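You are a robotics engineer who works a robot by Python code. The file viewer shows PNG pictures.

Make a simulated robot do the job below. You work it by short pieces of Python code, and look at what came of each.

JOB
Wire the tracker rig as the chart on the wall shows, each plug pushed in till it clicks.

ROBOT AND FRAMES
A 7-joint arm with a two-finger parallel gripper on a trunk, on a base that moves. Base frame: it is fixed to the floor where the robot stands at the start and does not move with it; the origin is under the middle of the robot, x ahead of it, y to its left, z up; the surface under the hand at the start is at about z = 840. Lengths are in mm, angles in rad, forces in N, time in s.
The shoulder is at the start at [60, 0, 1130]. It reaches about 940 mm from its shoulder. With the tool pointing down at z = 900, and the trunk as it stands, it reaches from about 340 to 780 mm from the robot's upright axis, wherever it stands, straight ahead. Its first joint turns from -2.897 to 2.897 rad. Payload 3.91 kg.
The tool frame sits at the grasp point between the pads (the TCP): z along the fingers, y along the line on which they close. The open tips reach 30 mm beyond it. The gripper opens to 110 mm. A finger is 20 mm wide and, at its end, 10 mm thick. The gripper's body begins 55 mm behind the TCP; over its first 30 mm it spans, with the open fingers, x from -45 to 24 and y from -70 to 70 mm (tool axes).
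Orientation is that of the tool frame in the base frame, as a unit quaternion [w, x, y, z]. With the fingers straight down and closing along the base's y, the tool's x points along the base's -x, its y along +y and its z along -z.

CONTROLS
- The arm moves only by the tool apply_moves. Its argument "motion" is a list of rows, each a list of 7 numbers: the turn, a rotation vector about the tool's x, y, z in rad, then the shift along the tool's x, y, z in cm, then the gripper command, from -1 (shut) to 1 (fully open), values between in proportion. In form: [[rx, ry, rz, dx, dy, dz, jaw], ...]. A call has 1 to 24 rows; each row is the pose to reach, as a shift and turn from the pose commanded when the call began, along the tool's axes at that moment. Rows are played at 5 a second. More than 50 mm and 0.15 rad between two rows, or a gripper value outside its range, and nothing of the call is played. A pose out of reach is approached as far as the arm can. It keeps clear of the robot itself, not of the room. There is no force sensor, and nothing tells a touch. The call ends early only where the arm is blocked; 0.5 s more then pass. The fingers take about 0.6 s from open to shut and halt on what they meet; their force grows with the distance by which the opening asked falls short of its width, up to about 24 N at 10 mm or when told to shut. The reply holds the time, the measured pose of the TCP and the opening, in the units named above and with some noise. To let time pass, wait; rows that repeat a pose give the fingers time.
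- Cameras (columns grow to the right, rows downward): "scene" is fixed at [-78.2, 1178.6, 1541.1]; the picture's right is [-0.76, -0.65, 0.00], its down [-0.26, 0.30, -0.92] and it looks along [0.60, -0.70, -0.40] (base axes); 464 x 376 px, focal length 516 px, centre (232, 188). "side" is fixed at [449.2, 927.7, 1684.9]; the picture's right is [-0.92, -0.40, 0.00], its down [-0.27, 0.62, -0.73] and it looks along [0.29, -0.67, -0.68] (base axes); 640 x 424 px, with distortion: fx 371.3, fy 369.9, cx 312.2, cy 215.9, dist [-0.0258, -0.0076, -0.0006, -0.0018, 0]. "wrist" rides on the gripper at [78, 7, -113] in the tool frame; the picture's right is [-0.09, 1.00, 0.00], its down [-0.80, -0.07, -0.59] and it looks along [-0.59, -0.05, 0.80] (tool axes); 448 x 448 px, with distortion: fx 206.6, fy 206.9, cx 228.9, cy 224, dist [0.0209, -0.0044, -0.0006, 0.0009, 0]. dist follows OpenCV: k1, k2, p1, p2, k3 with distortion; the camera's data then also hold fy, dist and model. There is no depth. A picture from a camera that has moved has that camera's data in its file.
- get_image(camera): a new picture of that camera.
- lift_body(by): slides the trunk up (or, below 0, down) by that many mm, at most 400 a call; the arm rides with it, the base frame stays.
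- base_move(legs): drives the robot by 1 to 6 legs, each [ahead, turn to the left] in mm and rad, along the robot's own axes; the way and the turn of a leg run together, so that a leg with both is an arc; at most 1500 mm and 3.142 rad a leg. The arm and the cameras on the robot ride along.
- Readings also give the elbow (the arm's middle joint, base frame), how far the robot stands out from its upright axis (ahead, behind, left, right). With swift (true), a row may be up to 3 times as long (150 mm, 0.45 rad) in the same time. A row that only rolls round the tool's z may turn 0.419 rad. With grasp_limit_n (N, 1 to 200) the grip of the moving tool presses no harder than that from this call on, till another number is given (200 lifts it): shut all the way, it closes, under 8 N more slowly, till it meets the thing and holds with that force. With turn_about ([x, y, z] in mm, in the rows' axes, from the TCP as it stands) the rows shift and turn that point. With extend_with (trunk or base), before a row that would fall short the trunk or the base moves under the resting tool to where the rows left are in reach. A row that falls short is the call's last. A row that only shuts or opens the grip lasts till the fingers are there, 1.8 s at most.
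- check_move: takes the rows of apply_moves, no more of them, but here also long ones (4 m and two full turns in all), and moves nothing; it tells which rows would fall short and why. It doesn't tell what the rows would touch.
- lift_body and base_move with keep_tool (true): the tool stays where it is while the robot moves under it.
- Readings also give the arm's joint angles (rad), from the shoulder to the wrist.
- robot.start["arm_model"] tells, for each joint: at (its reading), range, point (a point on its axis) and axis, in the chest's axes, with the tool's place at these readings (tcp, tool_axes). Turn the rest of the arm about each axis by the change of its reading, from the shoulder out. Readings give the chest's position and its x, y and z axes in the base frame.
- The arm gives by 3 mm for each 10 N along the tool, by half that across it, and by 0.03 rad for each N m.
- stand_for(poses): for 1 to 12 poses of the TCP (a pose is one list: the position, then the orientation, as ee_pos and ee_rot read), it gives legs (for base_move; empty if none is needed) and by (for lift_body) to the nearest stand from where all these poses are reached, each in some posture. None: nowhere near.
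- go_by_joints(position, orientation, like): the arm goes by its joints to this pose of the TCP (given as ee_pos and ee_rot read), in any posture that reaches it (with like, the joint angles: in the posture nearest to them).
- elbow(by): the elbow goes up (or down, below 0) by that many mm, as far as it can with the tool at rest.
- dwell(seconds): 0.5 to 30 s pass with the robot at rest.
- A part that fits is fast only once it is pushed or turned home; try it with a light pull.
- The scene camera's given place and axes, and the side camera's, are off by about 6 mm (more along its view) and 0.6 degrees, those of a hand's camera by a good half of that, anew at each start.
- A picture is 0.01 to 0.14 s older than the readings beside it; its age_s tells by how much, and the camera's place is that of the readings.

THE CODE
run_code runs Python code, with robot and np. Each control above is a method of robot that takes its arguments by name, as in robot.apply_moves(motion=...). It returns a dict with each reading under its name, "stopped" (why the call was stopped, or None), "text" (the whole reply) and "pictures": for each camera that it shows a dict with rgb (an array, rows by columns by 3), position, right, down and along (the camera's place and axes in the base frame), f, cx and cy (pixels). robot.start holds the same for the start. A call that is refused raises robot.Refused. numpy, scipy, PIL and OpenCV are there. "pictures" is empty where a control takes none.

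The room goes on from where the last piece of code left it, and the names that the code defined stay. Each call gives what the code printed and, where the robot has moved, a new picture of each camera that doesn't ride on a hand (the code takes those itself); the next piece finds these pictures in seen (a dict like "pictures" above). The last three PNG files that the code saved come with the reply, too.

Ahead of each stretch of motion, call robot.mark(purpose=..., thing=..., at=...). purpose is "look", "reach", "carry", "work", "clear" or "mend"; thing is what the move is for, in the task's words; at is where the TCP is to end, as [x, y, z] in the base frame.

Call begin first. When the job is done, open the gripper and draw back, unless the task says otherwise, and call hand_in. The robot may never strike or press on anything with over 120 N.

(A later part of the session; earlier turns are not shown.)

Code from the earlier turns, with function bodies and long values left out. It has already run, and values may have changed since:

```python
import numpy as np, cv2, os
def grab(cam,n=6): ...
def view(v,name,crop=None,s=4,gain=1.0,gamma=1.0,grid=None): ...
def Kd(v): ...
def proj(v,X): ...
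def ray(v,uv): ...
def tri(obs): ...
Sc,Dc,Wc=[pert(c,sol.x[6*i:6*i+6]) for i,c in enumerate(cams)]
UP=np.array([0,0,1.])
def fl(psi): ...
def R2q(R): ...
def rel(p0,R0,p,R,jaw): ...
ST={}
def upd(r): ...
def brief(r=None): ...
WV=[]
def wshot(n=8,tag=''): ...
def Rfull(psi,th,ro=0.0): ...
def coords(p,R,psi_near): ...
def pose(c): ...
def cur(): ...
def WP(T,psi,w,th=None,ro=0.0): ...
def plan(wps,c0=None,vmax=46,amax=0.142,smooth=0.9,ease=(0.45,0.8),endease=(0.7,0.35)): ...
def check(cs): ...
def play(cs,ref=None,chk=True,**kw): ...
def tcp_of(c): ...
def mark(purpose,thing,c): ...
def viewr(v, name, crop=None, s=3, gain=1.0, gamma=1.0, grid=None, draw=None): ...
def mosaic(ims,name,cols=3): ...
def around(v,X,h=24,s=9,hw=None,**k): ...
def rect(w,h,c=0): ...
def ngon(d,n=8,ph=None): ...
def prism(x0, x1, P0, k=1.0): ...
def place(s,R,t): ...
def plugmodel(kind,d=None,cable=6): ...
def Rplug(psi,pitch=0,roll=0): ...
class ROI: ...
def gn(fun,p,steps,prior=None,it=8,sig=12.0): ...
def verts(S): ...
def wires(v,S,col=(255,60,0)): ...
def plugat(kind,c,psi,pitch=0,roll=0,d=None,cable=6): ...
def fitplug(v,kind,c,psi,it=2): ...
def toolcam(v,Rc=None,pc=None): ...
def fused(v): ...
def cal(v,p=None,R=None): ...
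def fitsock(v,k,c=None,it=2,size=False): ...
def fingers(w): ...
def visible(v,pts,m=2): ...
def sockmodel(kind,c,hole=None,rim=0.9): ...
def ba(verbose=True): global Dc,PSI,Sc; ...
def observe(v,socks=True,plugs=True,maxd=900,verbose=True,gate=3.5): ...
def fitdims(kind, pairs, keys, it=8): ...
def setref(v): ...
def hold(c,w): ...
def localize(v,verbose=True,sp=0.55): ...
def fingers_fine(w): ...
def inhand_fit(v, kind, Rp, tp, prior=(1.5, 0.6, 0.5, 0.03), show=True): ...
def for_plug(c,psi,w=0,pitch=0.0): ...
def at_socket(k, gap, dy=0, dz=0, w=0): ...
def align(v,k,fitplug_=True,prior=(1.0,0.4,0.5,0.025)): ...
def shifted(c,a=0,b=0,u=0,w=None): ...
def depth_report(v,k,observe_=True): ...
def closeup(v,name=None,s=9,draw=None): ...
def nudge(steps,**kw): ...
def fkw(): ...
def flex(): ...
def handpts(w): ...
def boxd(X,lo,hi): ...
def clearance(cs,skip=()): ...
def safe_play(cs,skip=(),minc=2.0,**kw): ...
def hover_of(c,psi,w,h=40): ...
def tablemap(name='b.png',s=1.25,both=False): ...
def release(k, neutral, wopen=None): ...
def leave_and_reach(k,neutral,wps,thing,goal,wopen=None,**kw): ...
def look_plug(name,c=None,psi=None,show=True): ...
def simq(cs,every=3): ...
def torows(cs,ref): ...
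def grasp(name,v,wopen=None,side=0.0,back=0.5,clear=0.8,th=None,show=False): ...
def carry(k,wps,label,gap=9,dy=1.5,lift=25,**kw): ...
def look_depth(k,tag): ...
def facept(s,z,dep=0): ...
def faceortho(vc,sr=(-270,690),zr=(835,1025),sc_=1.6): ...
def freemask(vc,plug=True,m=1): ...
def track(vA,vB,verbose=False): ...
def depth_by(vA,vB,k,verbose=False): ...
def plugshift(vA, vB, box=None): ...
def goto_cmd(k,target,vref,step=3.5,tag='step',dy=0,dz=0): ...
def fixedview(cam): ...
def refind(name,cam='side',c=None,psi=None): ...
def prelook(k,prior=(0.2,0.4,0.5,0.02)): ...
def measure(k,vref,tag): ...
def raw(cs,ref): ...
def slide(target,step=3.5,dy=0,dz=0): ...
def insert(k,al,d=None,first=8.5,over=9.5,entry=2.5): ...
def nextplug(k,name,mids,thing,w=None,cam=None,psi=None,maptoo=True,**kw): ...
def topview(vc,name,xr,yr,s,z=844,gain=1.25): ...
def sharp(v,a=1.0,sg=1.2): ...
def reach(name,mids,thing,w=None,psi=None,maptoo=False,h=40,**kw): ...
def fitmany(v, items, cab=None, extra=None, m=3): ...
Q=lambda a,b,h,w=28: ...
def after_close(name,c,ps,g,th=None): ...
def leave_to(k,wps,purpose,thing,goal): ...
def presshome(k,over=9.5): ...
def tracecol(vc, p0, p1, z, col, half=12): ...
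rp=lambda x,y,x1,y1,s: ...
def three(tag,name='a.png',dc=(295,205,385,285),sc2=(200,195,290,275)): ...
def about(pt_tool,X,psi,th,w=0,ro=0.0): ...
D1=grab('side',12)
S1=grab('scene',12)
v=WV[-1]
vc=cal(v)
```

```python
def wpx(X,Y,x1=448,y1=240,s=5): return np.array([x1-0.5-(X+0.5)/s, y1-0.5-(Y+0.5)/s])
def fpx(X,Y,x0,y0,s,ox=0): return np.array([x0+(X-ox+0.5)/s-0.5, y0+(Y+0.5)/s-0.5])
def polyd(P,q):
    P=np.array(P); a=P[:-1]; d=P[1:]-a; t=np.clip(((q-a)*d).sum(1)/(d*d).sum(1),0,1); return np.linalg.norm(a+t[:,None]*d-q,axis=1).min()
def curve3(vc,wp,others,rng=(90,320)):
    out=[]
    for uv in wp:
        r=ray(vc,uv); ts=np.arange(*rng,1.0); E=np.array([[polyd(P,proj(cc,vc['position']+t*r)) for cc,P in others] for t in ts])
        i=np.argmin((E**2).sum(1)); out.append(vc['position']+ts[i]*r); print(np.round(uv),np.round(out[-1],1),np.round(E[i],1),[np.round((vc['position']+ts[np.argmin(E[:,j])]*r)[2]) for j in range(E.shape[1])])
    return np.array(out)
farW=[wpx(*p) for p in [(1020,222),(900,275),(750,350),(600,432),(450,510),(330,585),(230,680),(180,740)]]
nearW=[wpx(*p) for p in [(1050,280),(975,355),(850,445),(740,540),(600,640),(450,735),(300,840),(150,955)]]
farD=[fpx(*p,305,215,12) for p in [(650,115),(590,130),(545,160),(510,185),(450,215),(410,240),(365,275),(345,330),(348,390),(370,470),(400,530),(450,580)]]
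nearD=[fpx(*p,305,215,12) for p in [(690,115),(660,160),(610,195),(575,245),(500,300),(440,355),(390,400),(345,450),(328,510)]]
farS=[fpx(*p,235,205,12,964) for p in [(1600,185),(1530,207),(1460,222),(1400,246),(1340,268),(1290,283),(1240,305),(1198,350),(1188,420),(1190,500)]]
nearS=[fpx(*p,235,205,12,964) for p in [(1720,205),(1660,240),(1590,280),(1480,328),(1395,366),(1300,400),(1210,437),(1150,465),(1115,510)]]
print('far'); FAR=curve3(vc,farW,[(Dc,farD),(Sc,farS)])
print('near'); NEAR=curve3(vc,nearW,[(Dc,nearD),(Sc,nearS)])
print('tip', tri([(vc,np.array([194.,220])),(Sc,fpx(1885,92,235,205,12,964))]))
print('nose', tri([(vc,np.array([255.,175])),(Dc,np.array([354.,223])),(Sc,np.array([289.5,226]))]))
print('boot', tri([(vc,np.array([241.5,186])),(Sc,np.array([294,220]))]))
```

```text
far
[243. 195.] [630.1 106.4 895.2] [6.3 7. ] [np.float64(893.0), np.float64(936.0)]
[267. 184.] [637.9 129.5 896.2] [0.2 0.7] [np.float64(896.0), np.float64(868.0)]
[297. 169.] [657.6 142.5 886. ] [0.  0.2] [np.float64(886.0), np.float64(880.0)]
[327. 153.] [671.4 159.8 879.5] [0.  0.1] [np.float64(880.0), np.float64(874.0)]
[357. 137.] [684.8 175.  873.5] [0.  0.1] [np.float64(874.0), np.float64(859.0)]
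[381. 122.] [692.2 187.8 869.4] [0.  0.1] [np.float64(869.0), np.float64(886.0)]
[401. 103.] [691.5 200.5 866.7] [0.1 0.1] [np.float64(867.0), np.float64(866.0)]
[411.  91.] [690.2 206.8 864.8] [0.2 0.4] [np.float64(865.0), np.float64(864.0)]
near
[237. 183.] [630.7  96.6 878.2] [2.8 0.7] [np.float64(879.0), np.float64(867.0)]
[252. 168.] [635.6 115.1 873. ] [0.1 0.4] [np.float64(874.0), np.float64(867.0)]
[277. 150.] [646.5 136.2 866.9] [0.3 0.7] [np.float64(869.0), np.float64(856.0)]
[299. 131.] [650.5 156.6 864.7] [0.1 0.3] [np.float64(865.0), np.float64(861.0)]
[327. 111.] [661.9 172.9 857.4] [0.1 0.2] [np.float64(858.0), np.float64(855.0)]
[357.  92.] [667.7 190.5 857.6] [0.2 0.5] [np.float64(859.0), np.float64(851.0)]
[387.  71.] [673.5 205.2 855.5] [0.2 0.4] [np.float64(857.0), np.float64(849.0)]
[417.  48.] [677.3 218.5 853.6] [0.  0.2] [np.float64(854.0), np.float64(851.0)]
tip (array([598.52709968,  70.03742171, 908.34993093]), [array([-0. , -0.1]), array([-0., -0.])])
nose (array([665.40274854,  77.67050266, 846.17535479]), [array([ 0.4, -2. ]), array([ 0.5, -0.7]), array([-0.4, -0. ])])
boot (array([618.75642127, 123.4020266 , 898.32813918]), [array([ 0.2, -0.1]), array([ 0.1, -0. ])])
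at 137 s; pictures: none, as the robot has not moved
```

```python
c0=cur(); ST['thing']='blue cable plug caught in the white cord'
c1=c0.copy(); c1[:3]+=[20,58,-2]; c1[6]=0
mark('mend',ST['thing'],c1)
safe_play(plan([c1],vmax=16,ease=(0.5,0.8),endease=(0.7,0.4)))
v=wshot(12,'r2'); D1=grab('side',6); S1=grab('scene',6)
viewr(sharp(v,.7),'a.png',(150,0,448,260),s=4.2,gain=1.2,gamma=0.9,grid=20)
mosaic([view(sharp(D1,0.7),None,(305,215,385,285),11,1.3,1,grid=10),view(sharp(S1,0.4),None,(235,205,315,275),11,1.4,1,grid=10)],'b.png',2)
```

```text
clearance {}
t 138.9 tip [632.5 167.6 897.3] psi -59.7 th 32.9 roll -0.1 w 2.7 q [-0.3   0.35 -0.18  2.24 -1.06  0.51  2.03] stop: None
  rows 6 err [ 1.5  0.3 -1.1] [ 0.0023 -0.0019 -0.0017]
at 139 s; pictures: scene, side, a.png, b.png
```

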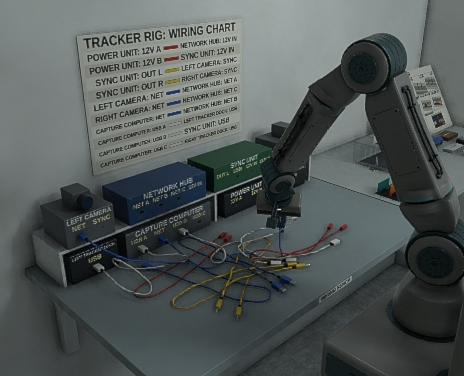

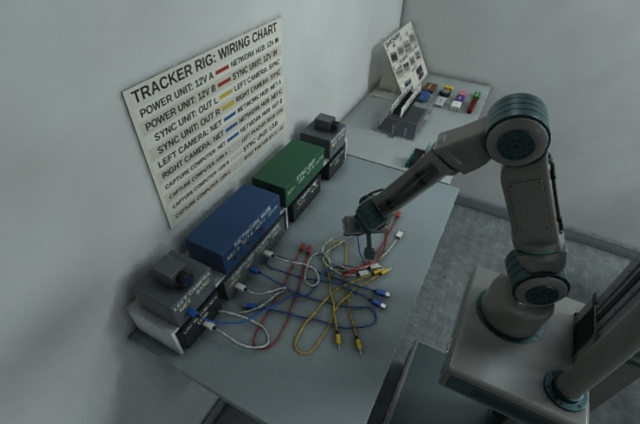

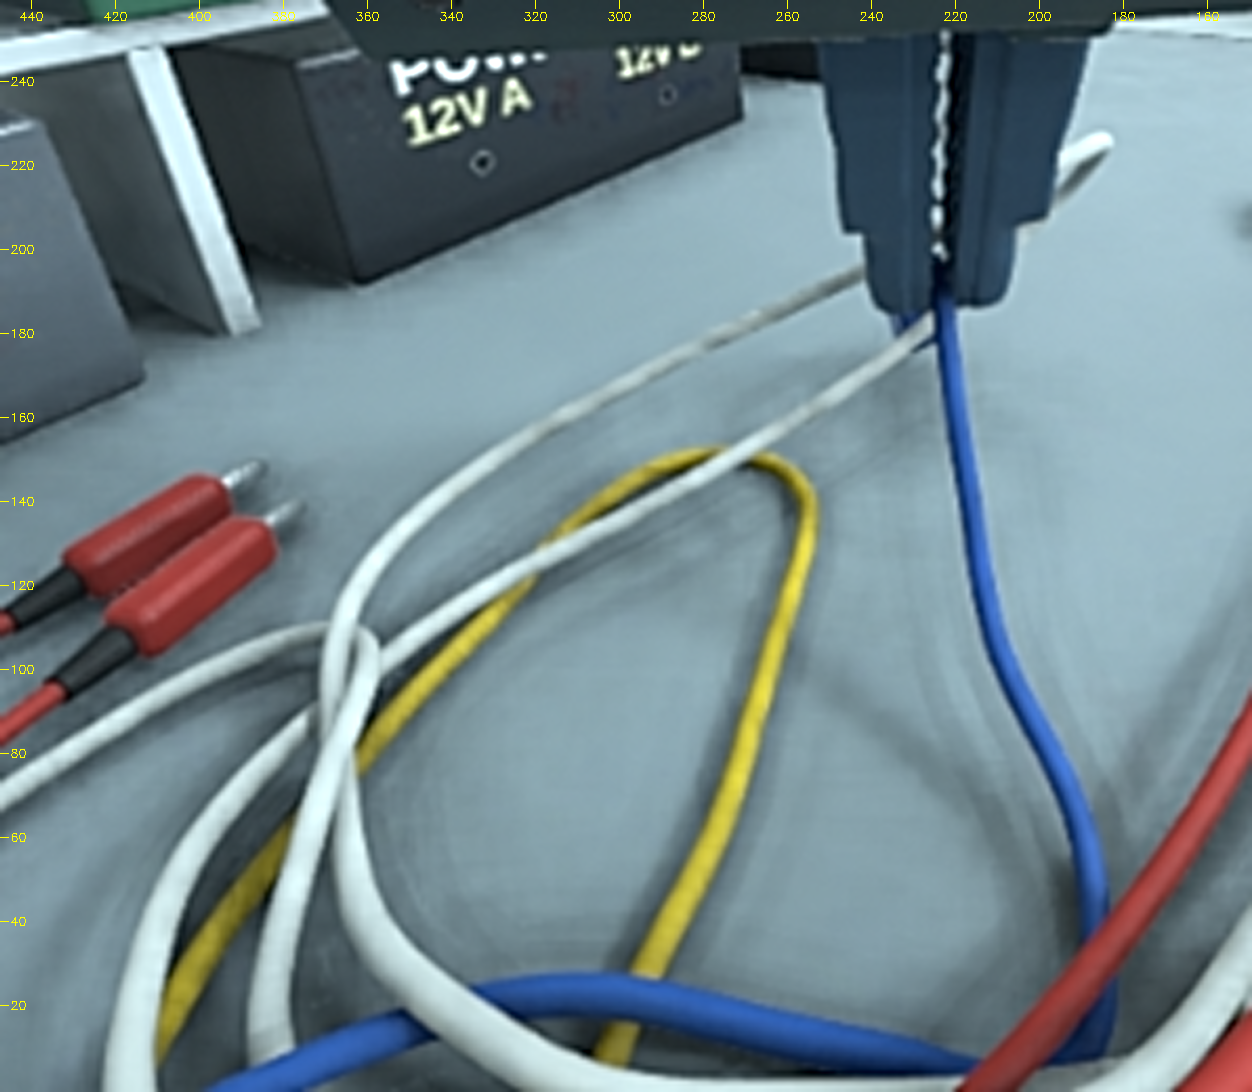

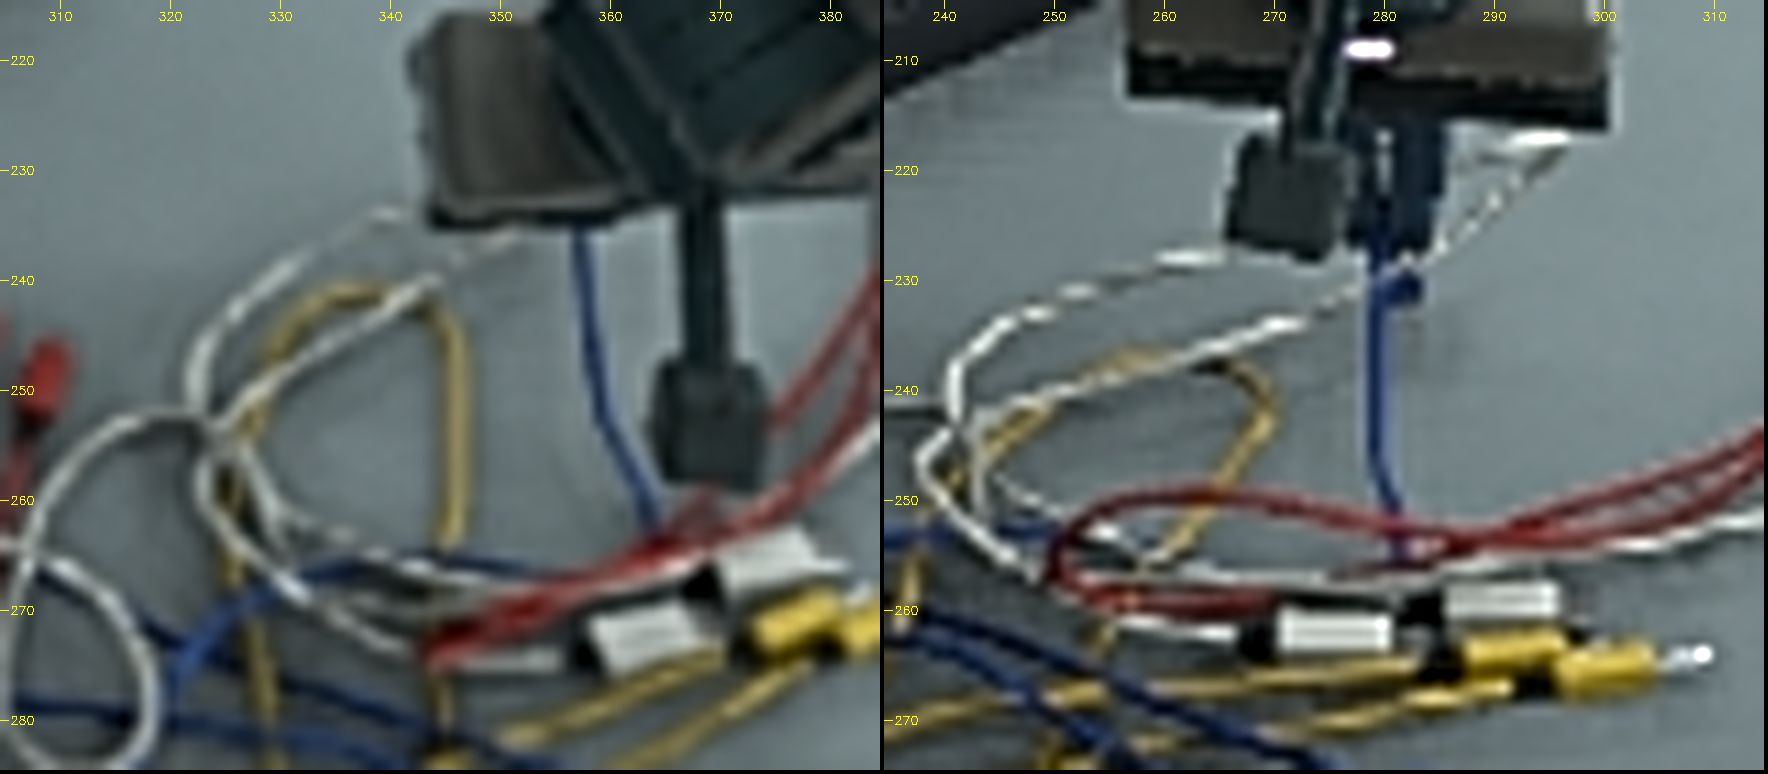

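```python
observe(v,plugs=False,maxd=400,verbose=False); localize(v,False); vc=cal(v)
farW=[wpx(*p,448,260,4.2) for p in [(860,270),(780,308),(700,345),(600,395),(500,455),(420,515),(360,585),(332,670)]]
nearW=[wpx(*p,448,260,4.2) for p in [(930,325),(860,375),(780,425),(700,475),(600,527),(500,585),(400,655)]]
farD=[fpx(*p,305,215,11) for p in [(420,200),(385,215),(330,235),(285,270),(240,305),(205,350),(195,395),(215,440),(245,480)]]
nearD=[fpx(*p,305,215,11) for p in [(560,215),(510,235),(450,265),(400,300),(330,345),(265,390),(225,425),(203,470)]]
print('far'); FAR=curve3(vc,farW,[(Dc,farD)])
print('near'); NEAR=curve3(vc,nearW,[(Dc,nearD)])
r=ray(vc,np.array([226.,190]))
for t in (160,180,190,200,210,230): print(t,np.round(vc['position']+t*r,1))
mosaic([viewr(sharp(v,.7),None,(170,150,270,240),s=9,gain=1.4,gamma=0.8,grid=10),view(sharp(S1,0.4),None,(265,208,305,244),22,1.6,1,grid=10)],'a.png',2)
```

```text
far
[243. 195.] [665.  141.5 877.5] [7.4] [np.float64(878.0)]
[262. 186.] [674.8 160.6 875.7] [1.2] [np.float64(876.0)]
[281. 177.] [686.9 174.2 871.4] [0.] [np.float64(871.0)]
[305. 165.] [701.4 190.3 865.3] [0.] [np.float64(865.0)]
[328. 151.] [711.5 208.  860.3] [0.] [np.float64(860.0)]
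[347. 137.] [714.4 223.9 857.9] [0.] [np.float64(858.0)]
[362. 120.] [712.6 237.2 854.8] [0.] [np.float64(855.0)]
[368. 100.] [703.4 248.4 852. ] [0.1] [np.float64(852.0)]
near
[226. 182.] [638.1 159.7 879.4] [0.] [np.float64(879.0)]
[243. 170.] [654.3 162.1 864.5] [0.] [np.float64(865.0)]
[262. 158.] [668.1 173.7 855.7] [0.] [np.float64(856.0)]
[281. 146.] [678.1 188.9 851.2] [0.] [np.float64(851.0)]
[305. 134.] [688.4 206.7 849.5] [0.] [np.float64(849.0)]
[328. 120.] [697.1 223.  847.3] [0.] [np.float64(847.0)]
[352. 103.] [703.7 238.7 844.3] [0.] [np.float64(844.0)]
160 [630.9 173.6 896.1]
180 [638.6 158.  886.2]
190 [642.5 150.2 881.2]
200 [646.3 142.4 876.2]
210 [650.2 134.7 871.3]
230 [657.9 119.1 861.3]
at 139 s; pictures: a.png
```

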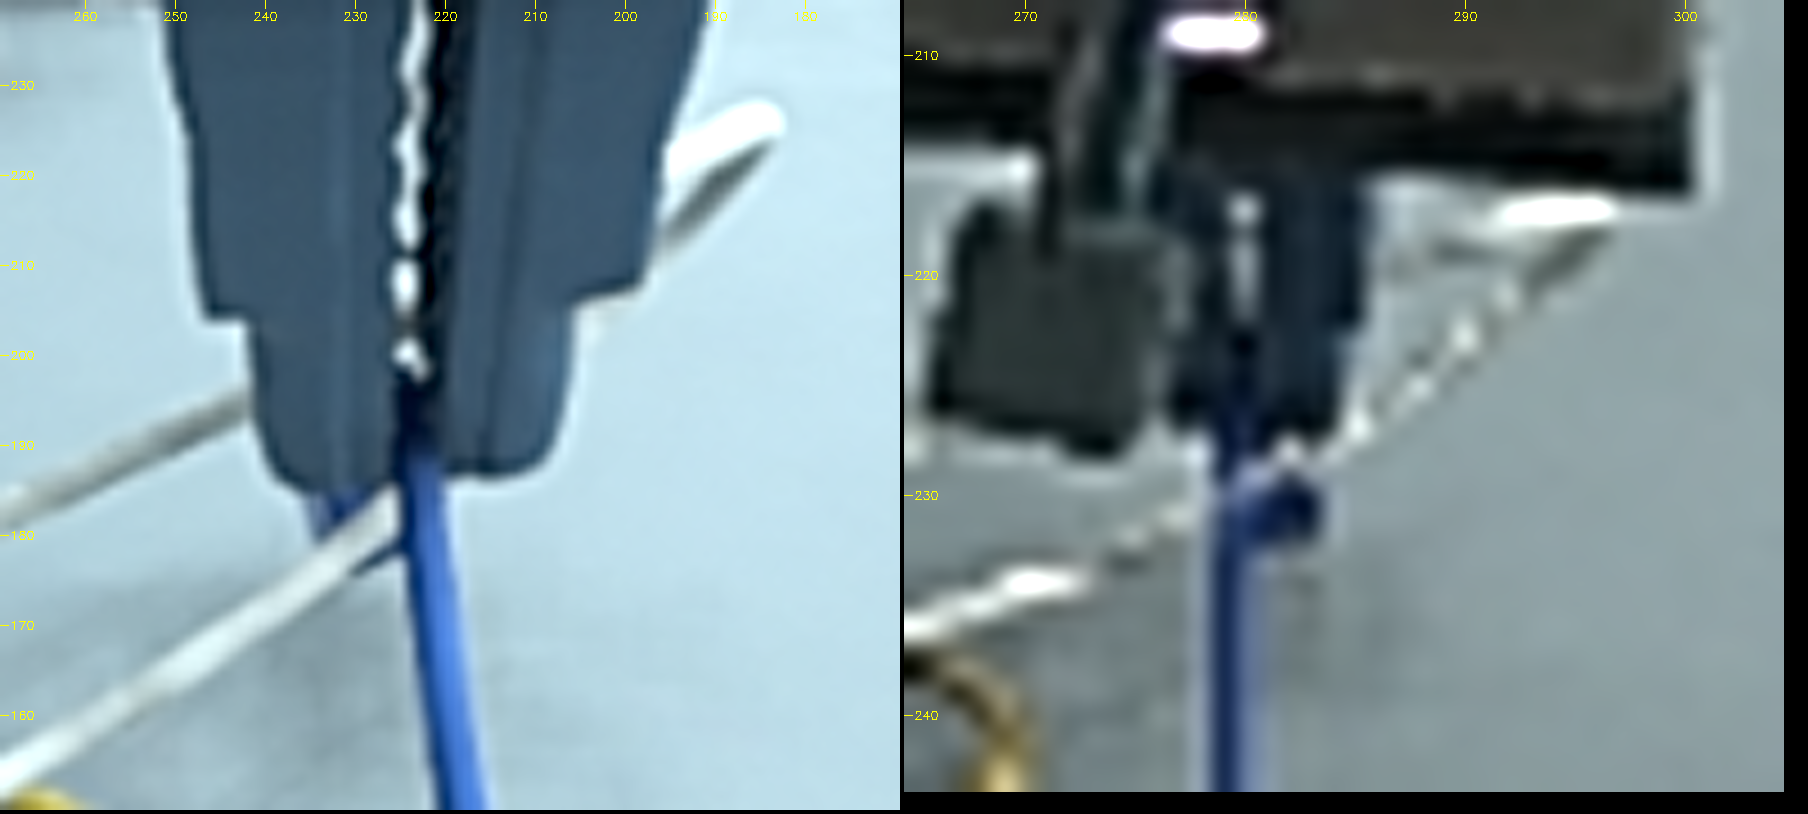

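```python
c0=cur(); p,R=pose(c0); S0=np.array([650.,135,872]); ptS=R.T@(S0-p); print(ptS)
c1=about(ptS,S0+[21,29,1],np.radians(-45),np.radians(45),0); print(c1)
mark('mend',ST['thing'],c1)
safe_play(plan([c1],vmax=16,amax=0.08,ease=(0.5,0.8),endease=(0.7,0.4)))
v=wshot(12,'r3'); D1=grab('side',6); S1=grab('scene',6)
viewr(sharp(v,.7),'a.png',(130,40,400,260),s=5,gain=1.3,gamma=0.9,grid=20)
mosaic([view(sharp(D1,0.7),None,(305,215,385,285),11,1.3,1,grid=10),view(sharp(S1,0.4),None,(235,205,315,275),11,1.4,1,grid=10)],'b.png',2)
```

```text
[-17.30797526  -1.24664291  71.34780917]
[ 6.42553617e+02  1.94209402e+02  8.89998730e+02 -7.85398163e-01
  7.85398163e-01  0.00000000e+00  0.00000000e+00]
 clearance {}
t 140.7 tip [642.5 193.6 891.6] psi -45.3 th 44.9 roll -0.0 w 2.7 q [-0.51  0.39 -0.3   2.38 -1.76  0.52  2.63] stop: None
  rows 6 err [-0.1 -0.7  1.6] [-0.0054 -0.0026 -0.0002]
at 141 s; pictures: scene, side, a.png, b.png
```

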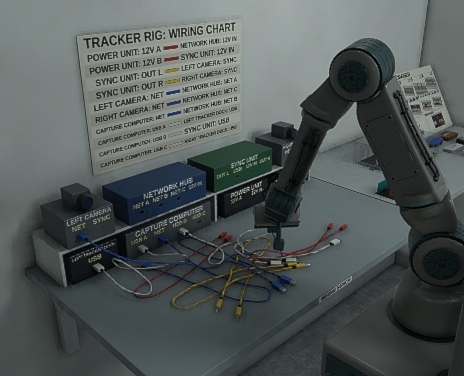

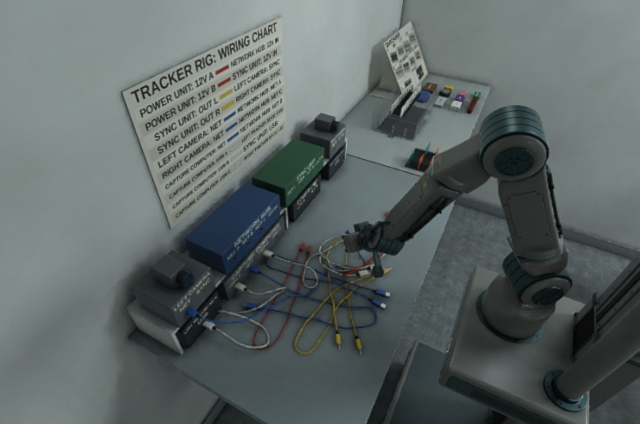

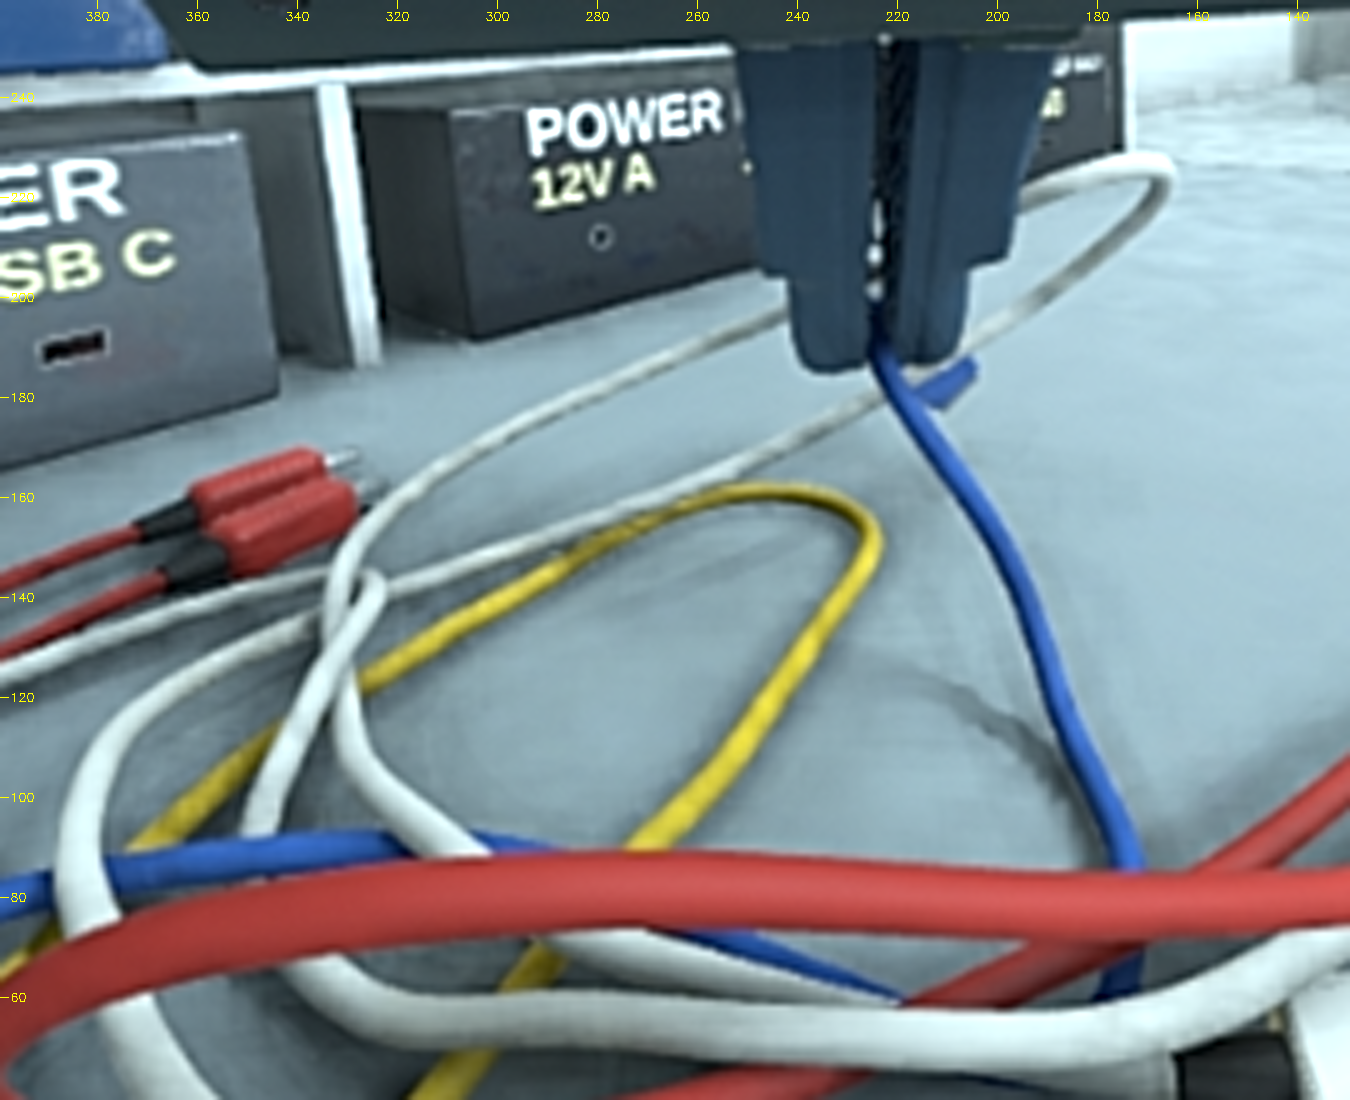

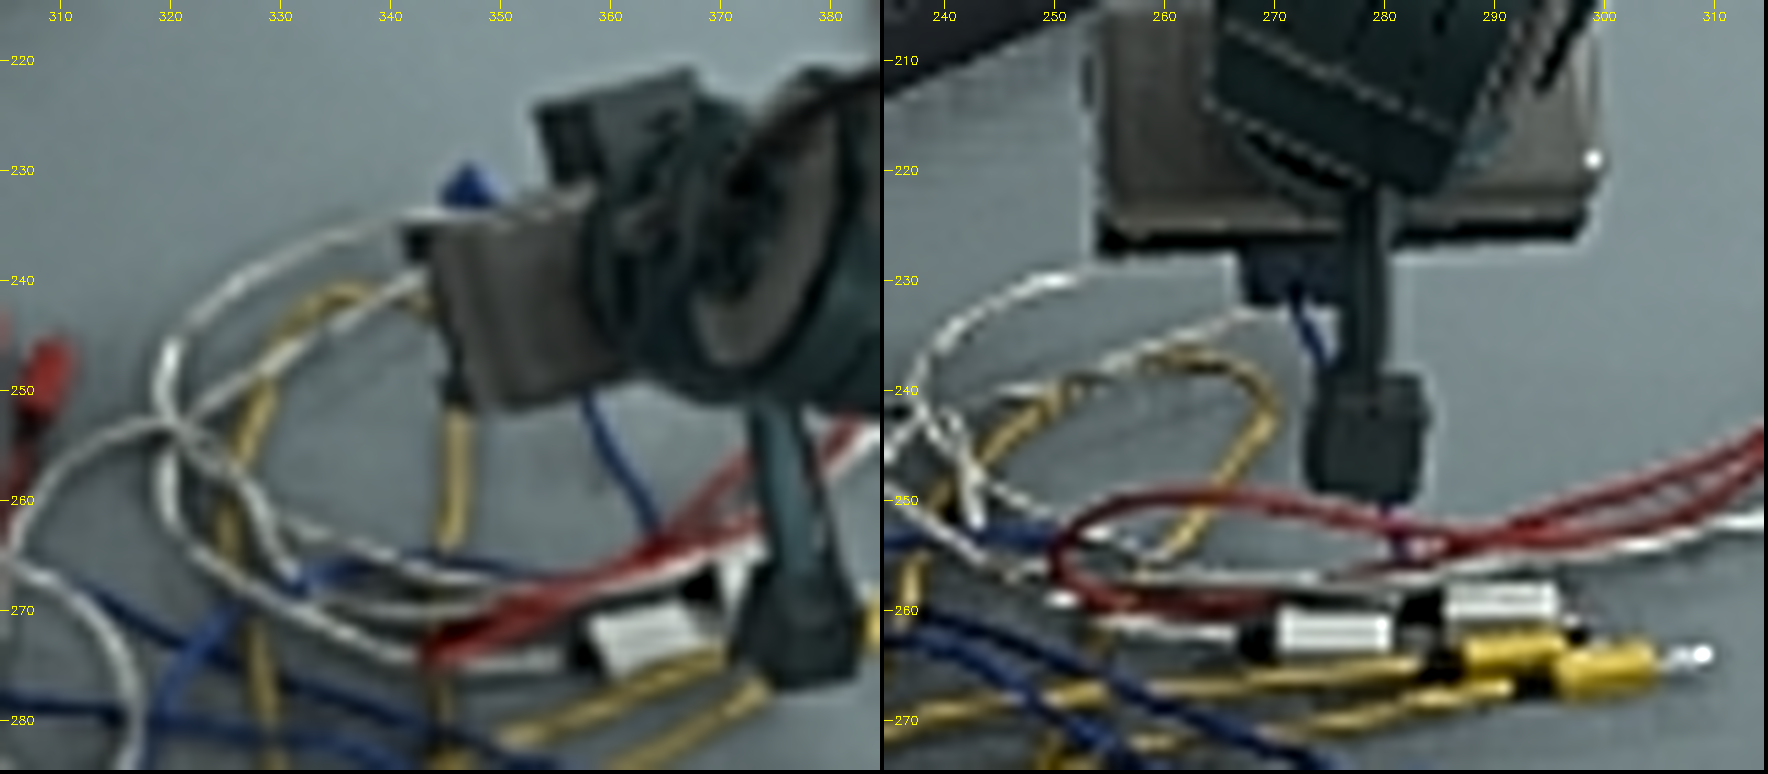

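```python
c0=ST['cmd'].copy(); p,R=pose(c0); S1_=p+R@ptS
c1=about(ptS,S1_+[2,1,12],np.radians(-45),np.radians(45),0); print(c1)
mark('mend',ST['thing'],c1)
safe_play(plan([c1],c0=c0,vmax=8,amax=0.08,ease=(0.8,),endease=(0.7,)),ref=pose(c0))
v=wshot(12,'r4'); D1=grab('side',6); S1=grab('scene',6)
mosaic([viewr(sharp(v,.7),None,(150,140,290,250),s=7,gain=1.3,gamma=0.9,grid=20),view(sharp(D1,0.7),None,(315,215,365,265),15,1.3,1,grid=10)],'b.png',2)
```

```text
[ 6.44553617e+02  1.95209402e+02  9.01998730e+02 -7.85398163e-01
  7.85398163e-01  0.00000000e+00  0.00000000e+00]
 clearance {}
t 141.6 tip [642.8 193.1 903.2] psi -45.4 th 44.7 roll 0.1 w 2.7 q [-0.52  0.36 -0.31  2.37 -1.7   0.52  2.55] stop: None
  rows 3 err [-1.7 -2.1  1.2] [-0.0067 -0.0053  0.0015]
at 142 s; pictures: scene, side, b.png
```

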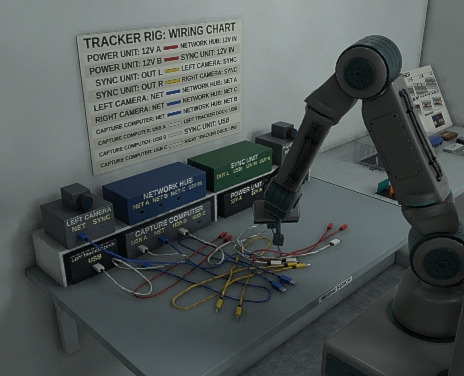

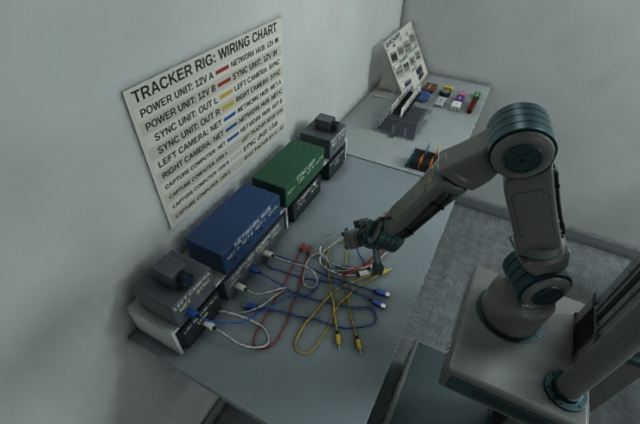

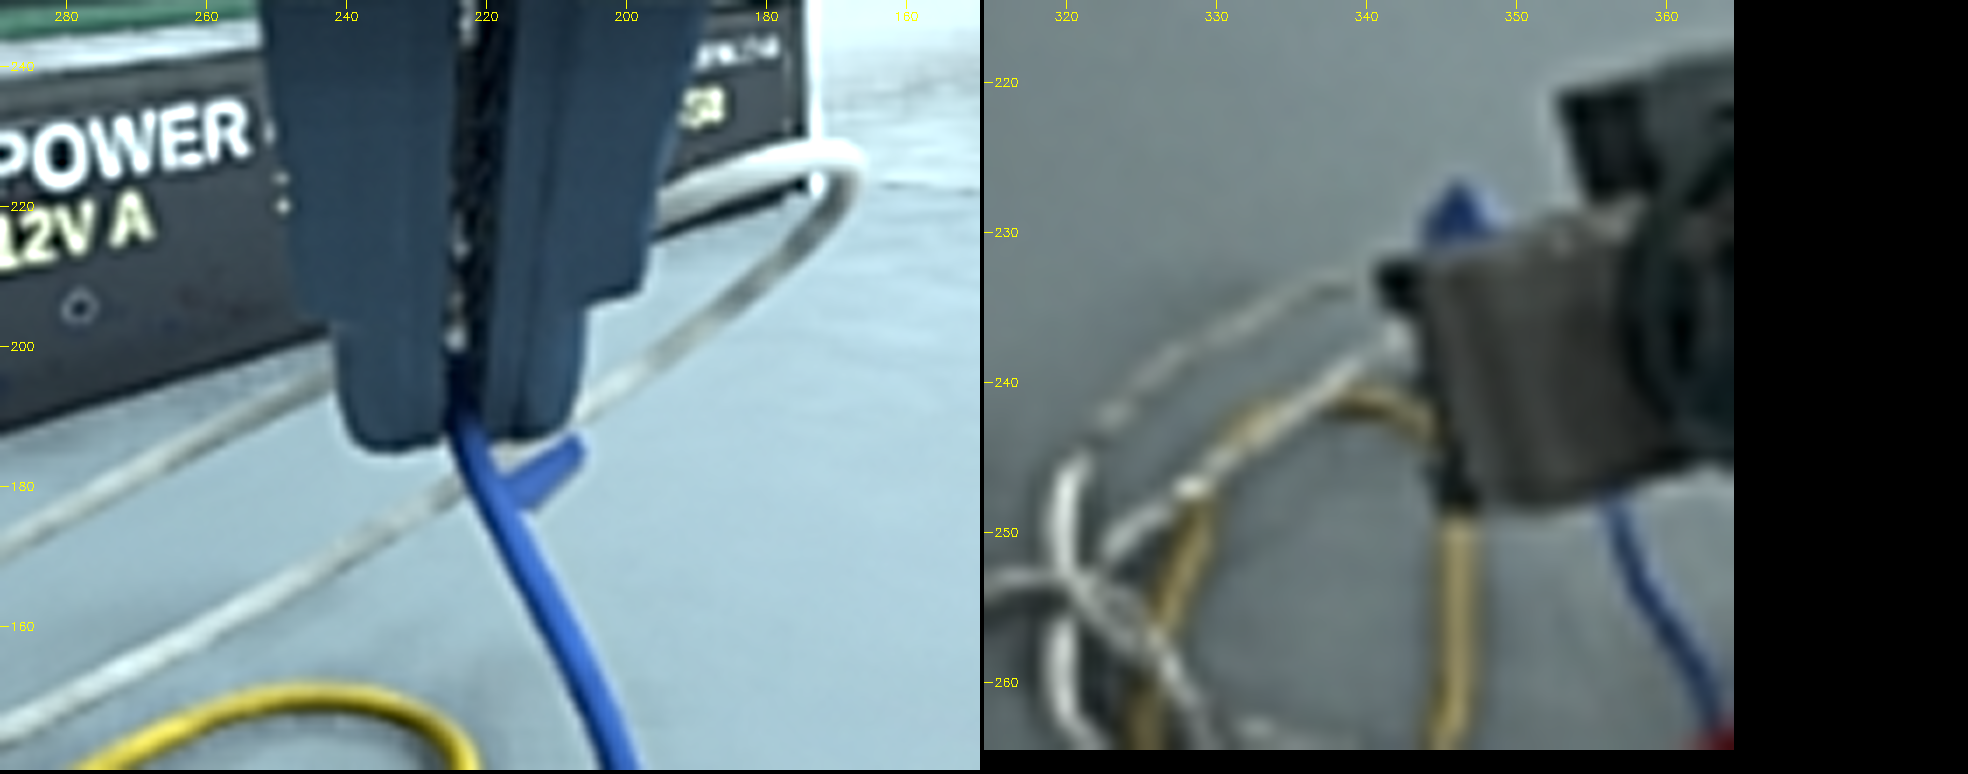

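```python
c0=ST['cmd'].copy(); f_=fl(np.radians(-32))[0]
c1=c0.copy(); c1[:3]+=11*f_+5*UP
mark('mend',ST['thing'],c1)
safe_play(plan([c1],c0=c0,vmax=8,amax=0.08,ease=(0.8,),endease=(0.7,)),ref=pose(c0))
v=wshot(12,'r5'); D1=grab('side',6); S1=grab('scene',6)
mosaic([viewr(sharp(v,.7),None,(150,140,290,250),s=7,gain=1.3,gamma=0.9,grid=20),view(sharp(D1,0.7),None,(315,215,365,265),15,1.3,1,grid=10)],'b.png',2)
```

```text
clearance {}
t 142.8 tip [652.9 188.7 908. ] psi -45.4 th 44.7 roll 0.1 w 2.7 q [-0.5   0.36 -0.31  2.34 -1.67  0.5   2.5 ] stop: None
  rows 3 err [-0.9 -0.7  1. ] [-0.0067 -0.0053  0.0015]
at 143 s; pictures: scene, side, b.png
```

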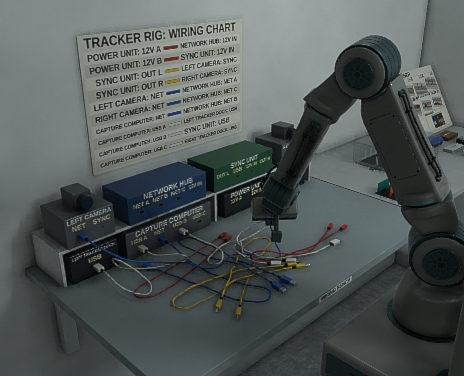

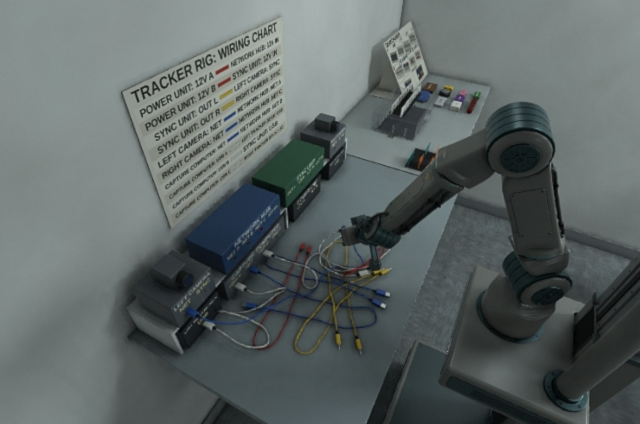

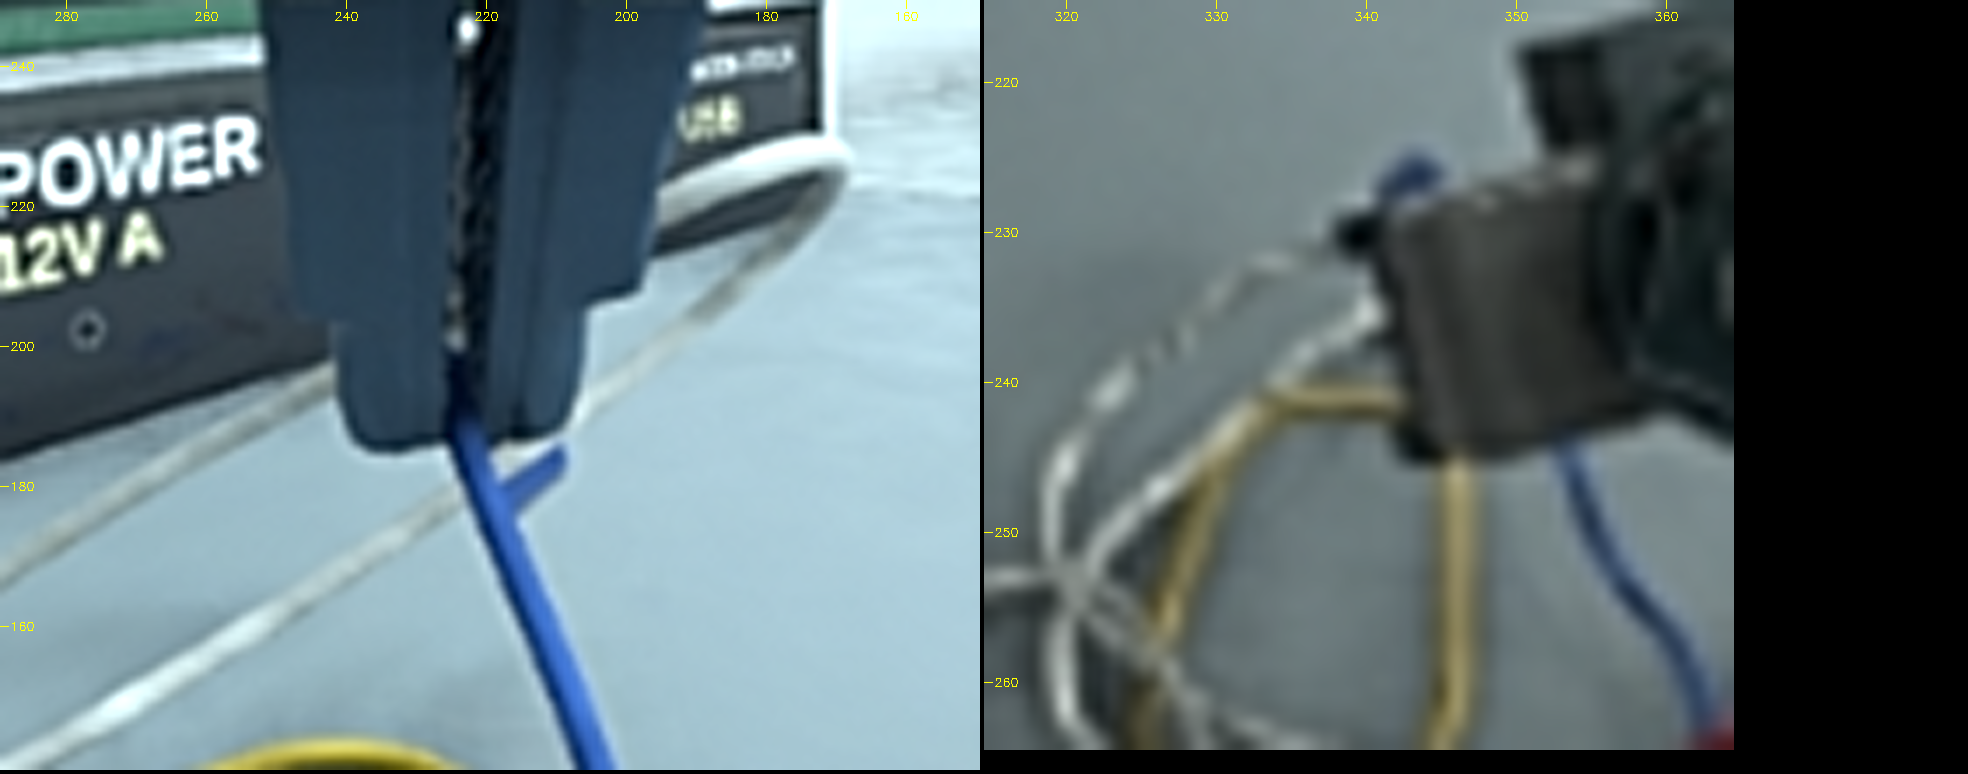

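```python
c0=ST['cmd'].copy(); f_=fl(np.radians(-35))[0]
c1=c0.copy(); c1[:3]+=26*f_+12*UP
mark('mend',ST['thing'],c1)
safe_play(plan([c1],c0=c0,vmax=12,amax=0.08,ease=(0.8,),endease=(0.7,)),ref=pose(c0))
v=wshot(12,'r6'); D1=grab('side',6); S1=grab('scene',6)
mosaic([viewr(sharp(v,.7),None,(150,120,310,250),s=6,gain=1.3,gamma=0.9,grid=20),view(sharp(D1,0.7),None,(310,205,370,265),13,1.3,1,grid=10)],'b.png',2)
```

```text
clearance {}
t 143.7 tip [675.8 173.8 920.8] psi -45.4 th 44.7 roll 0.1 w 2.7 q [-0.46  0.37 -0.33  2.28 -1.61  0.47  2.38] stop: None
  rows 3 err [ 0.7 -0.7  1.8] [-0.0067 -0.0053  0.0015]
at 144 s; pictures: scene, side, b.png
```

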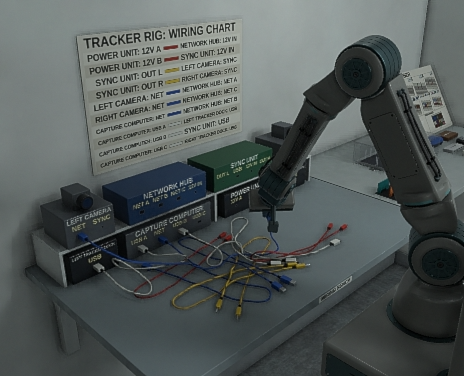

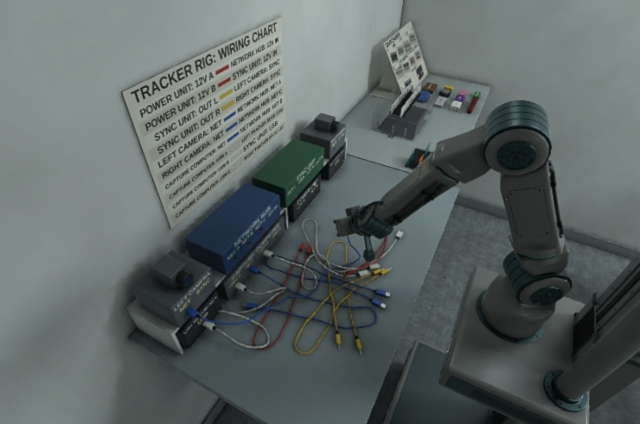

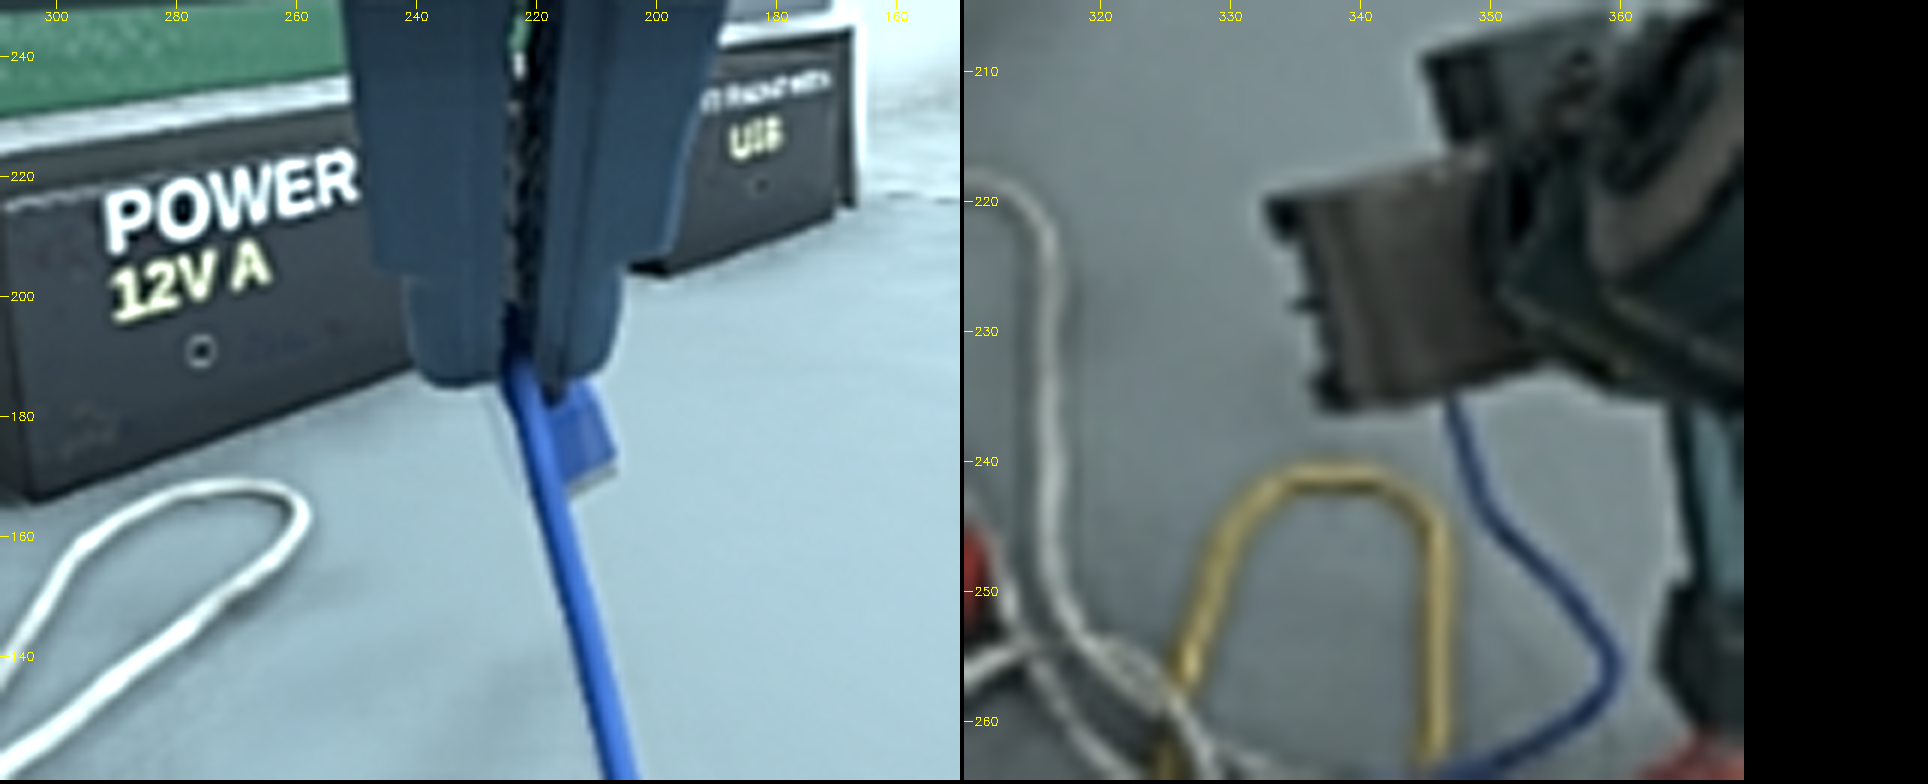

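```python
D1=grab('side',10); S1=grab('scene',10)
mosaic([view(sharp(D1,0.7),None,(295,210,405,295),9,1.3,1,grid=10),view(sharp(S1,0.4),None,(210,205,320,290),9,1.4,1,grid=10)],'a.png',2)
v=wshot(10,'r7'); viewr(sharp(v,.7),'b.png',(0,0,448,260),s=3.5,gain=1.2,gamma=0.9)
tablemap('c.png',s=1.5)
```

```text
at 144 s; pictures: a.png, b.png, c.png
```

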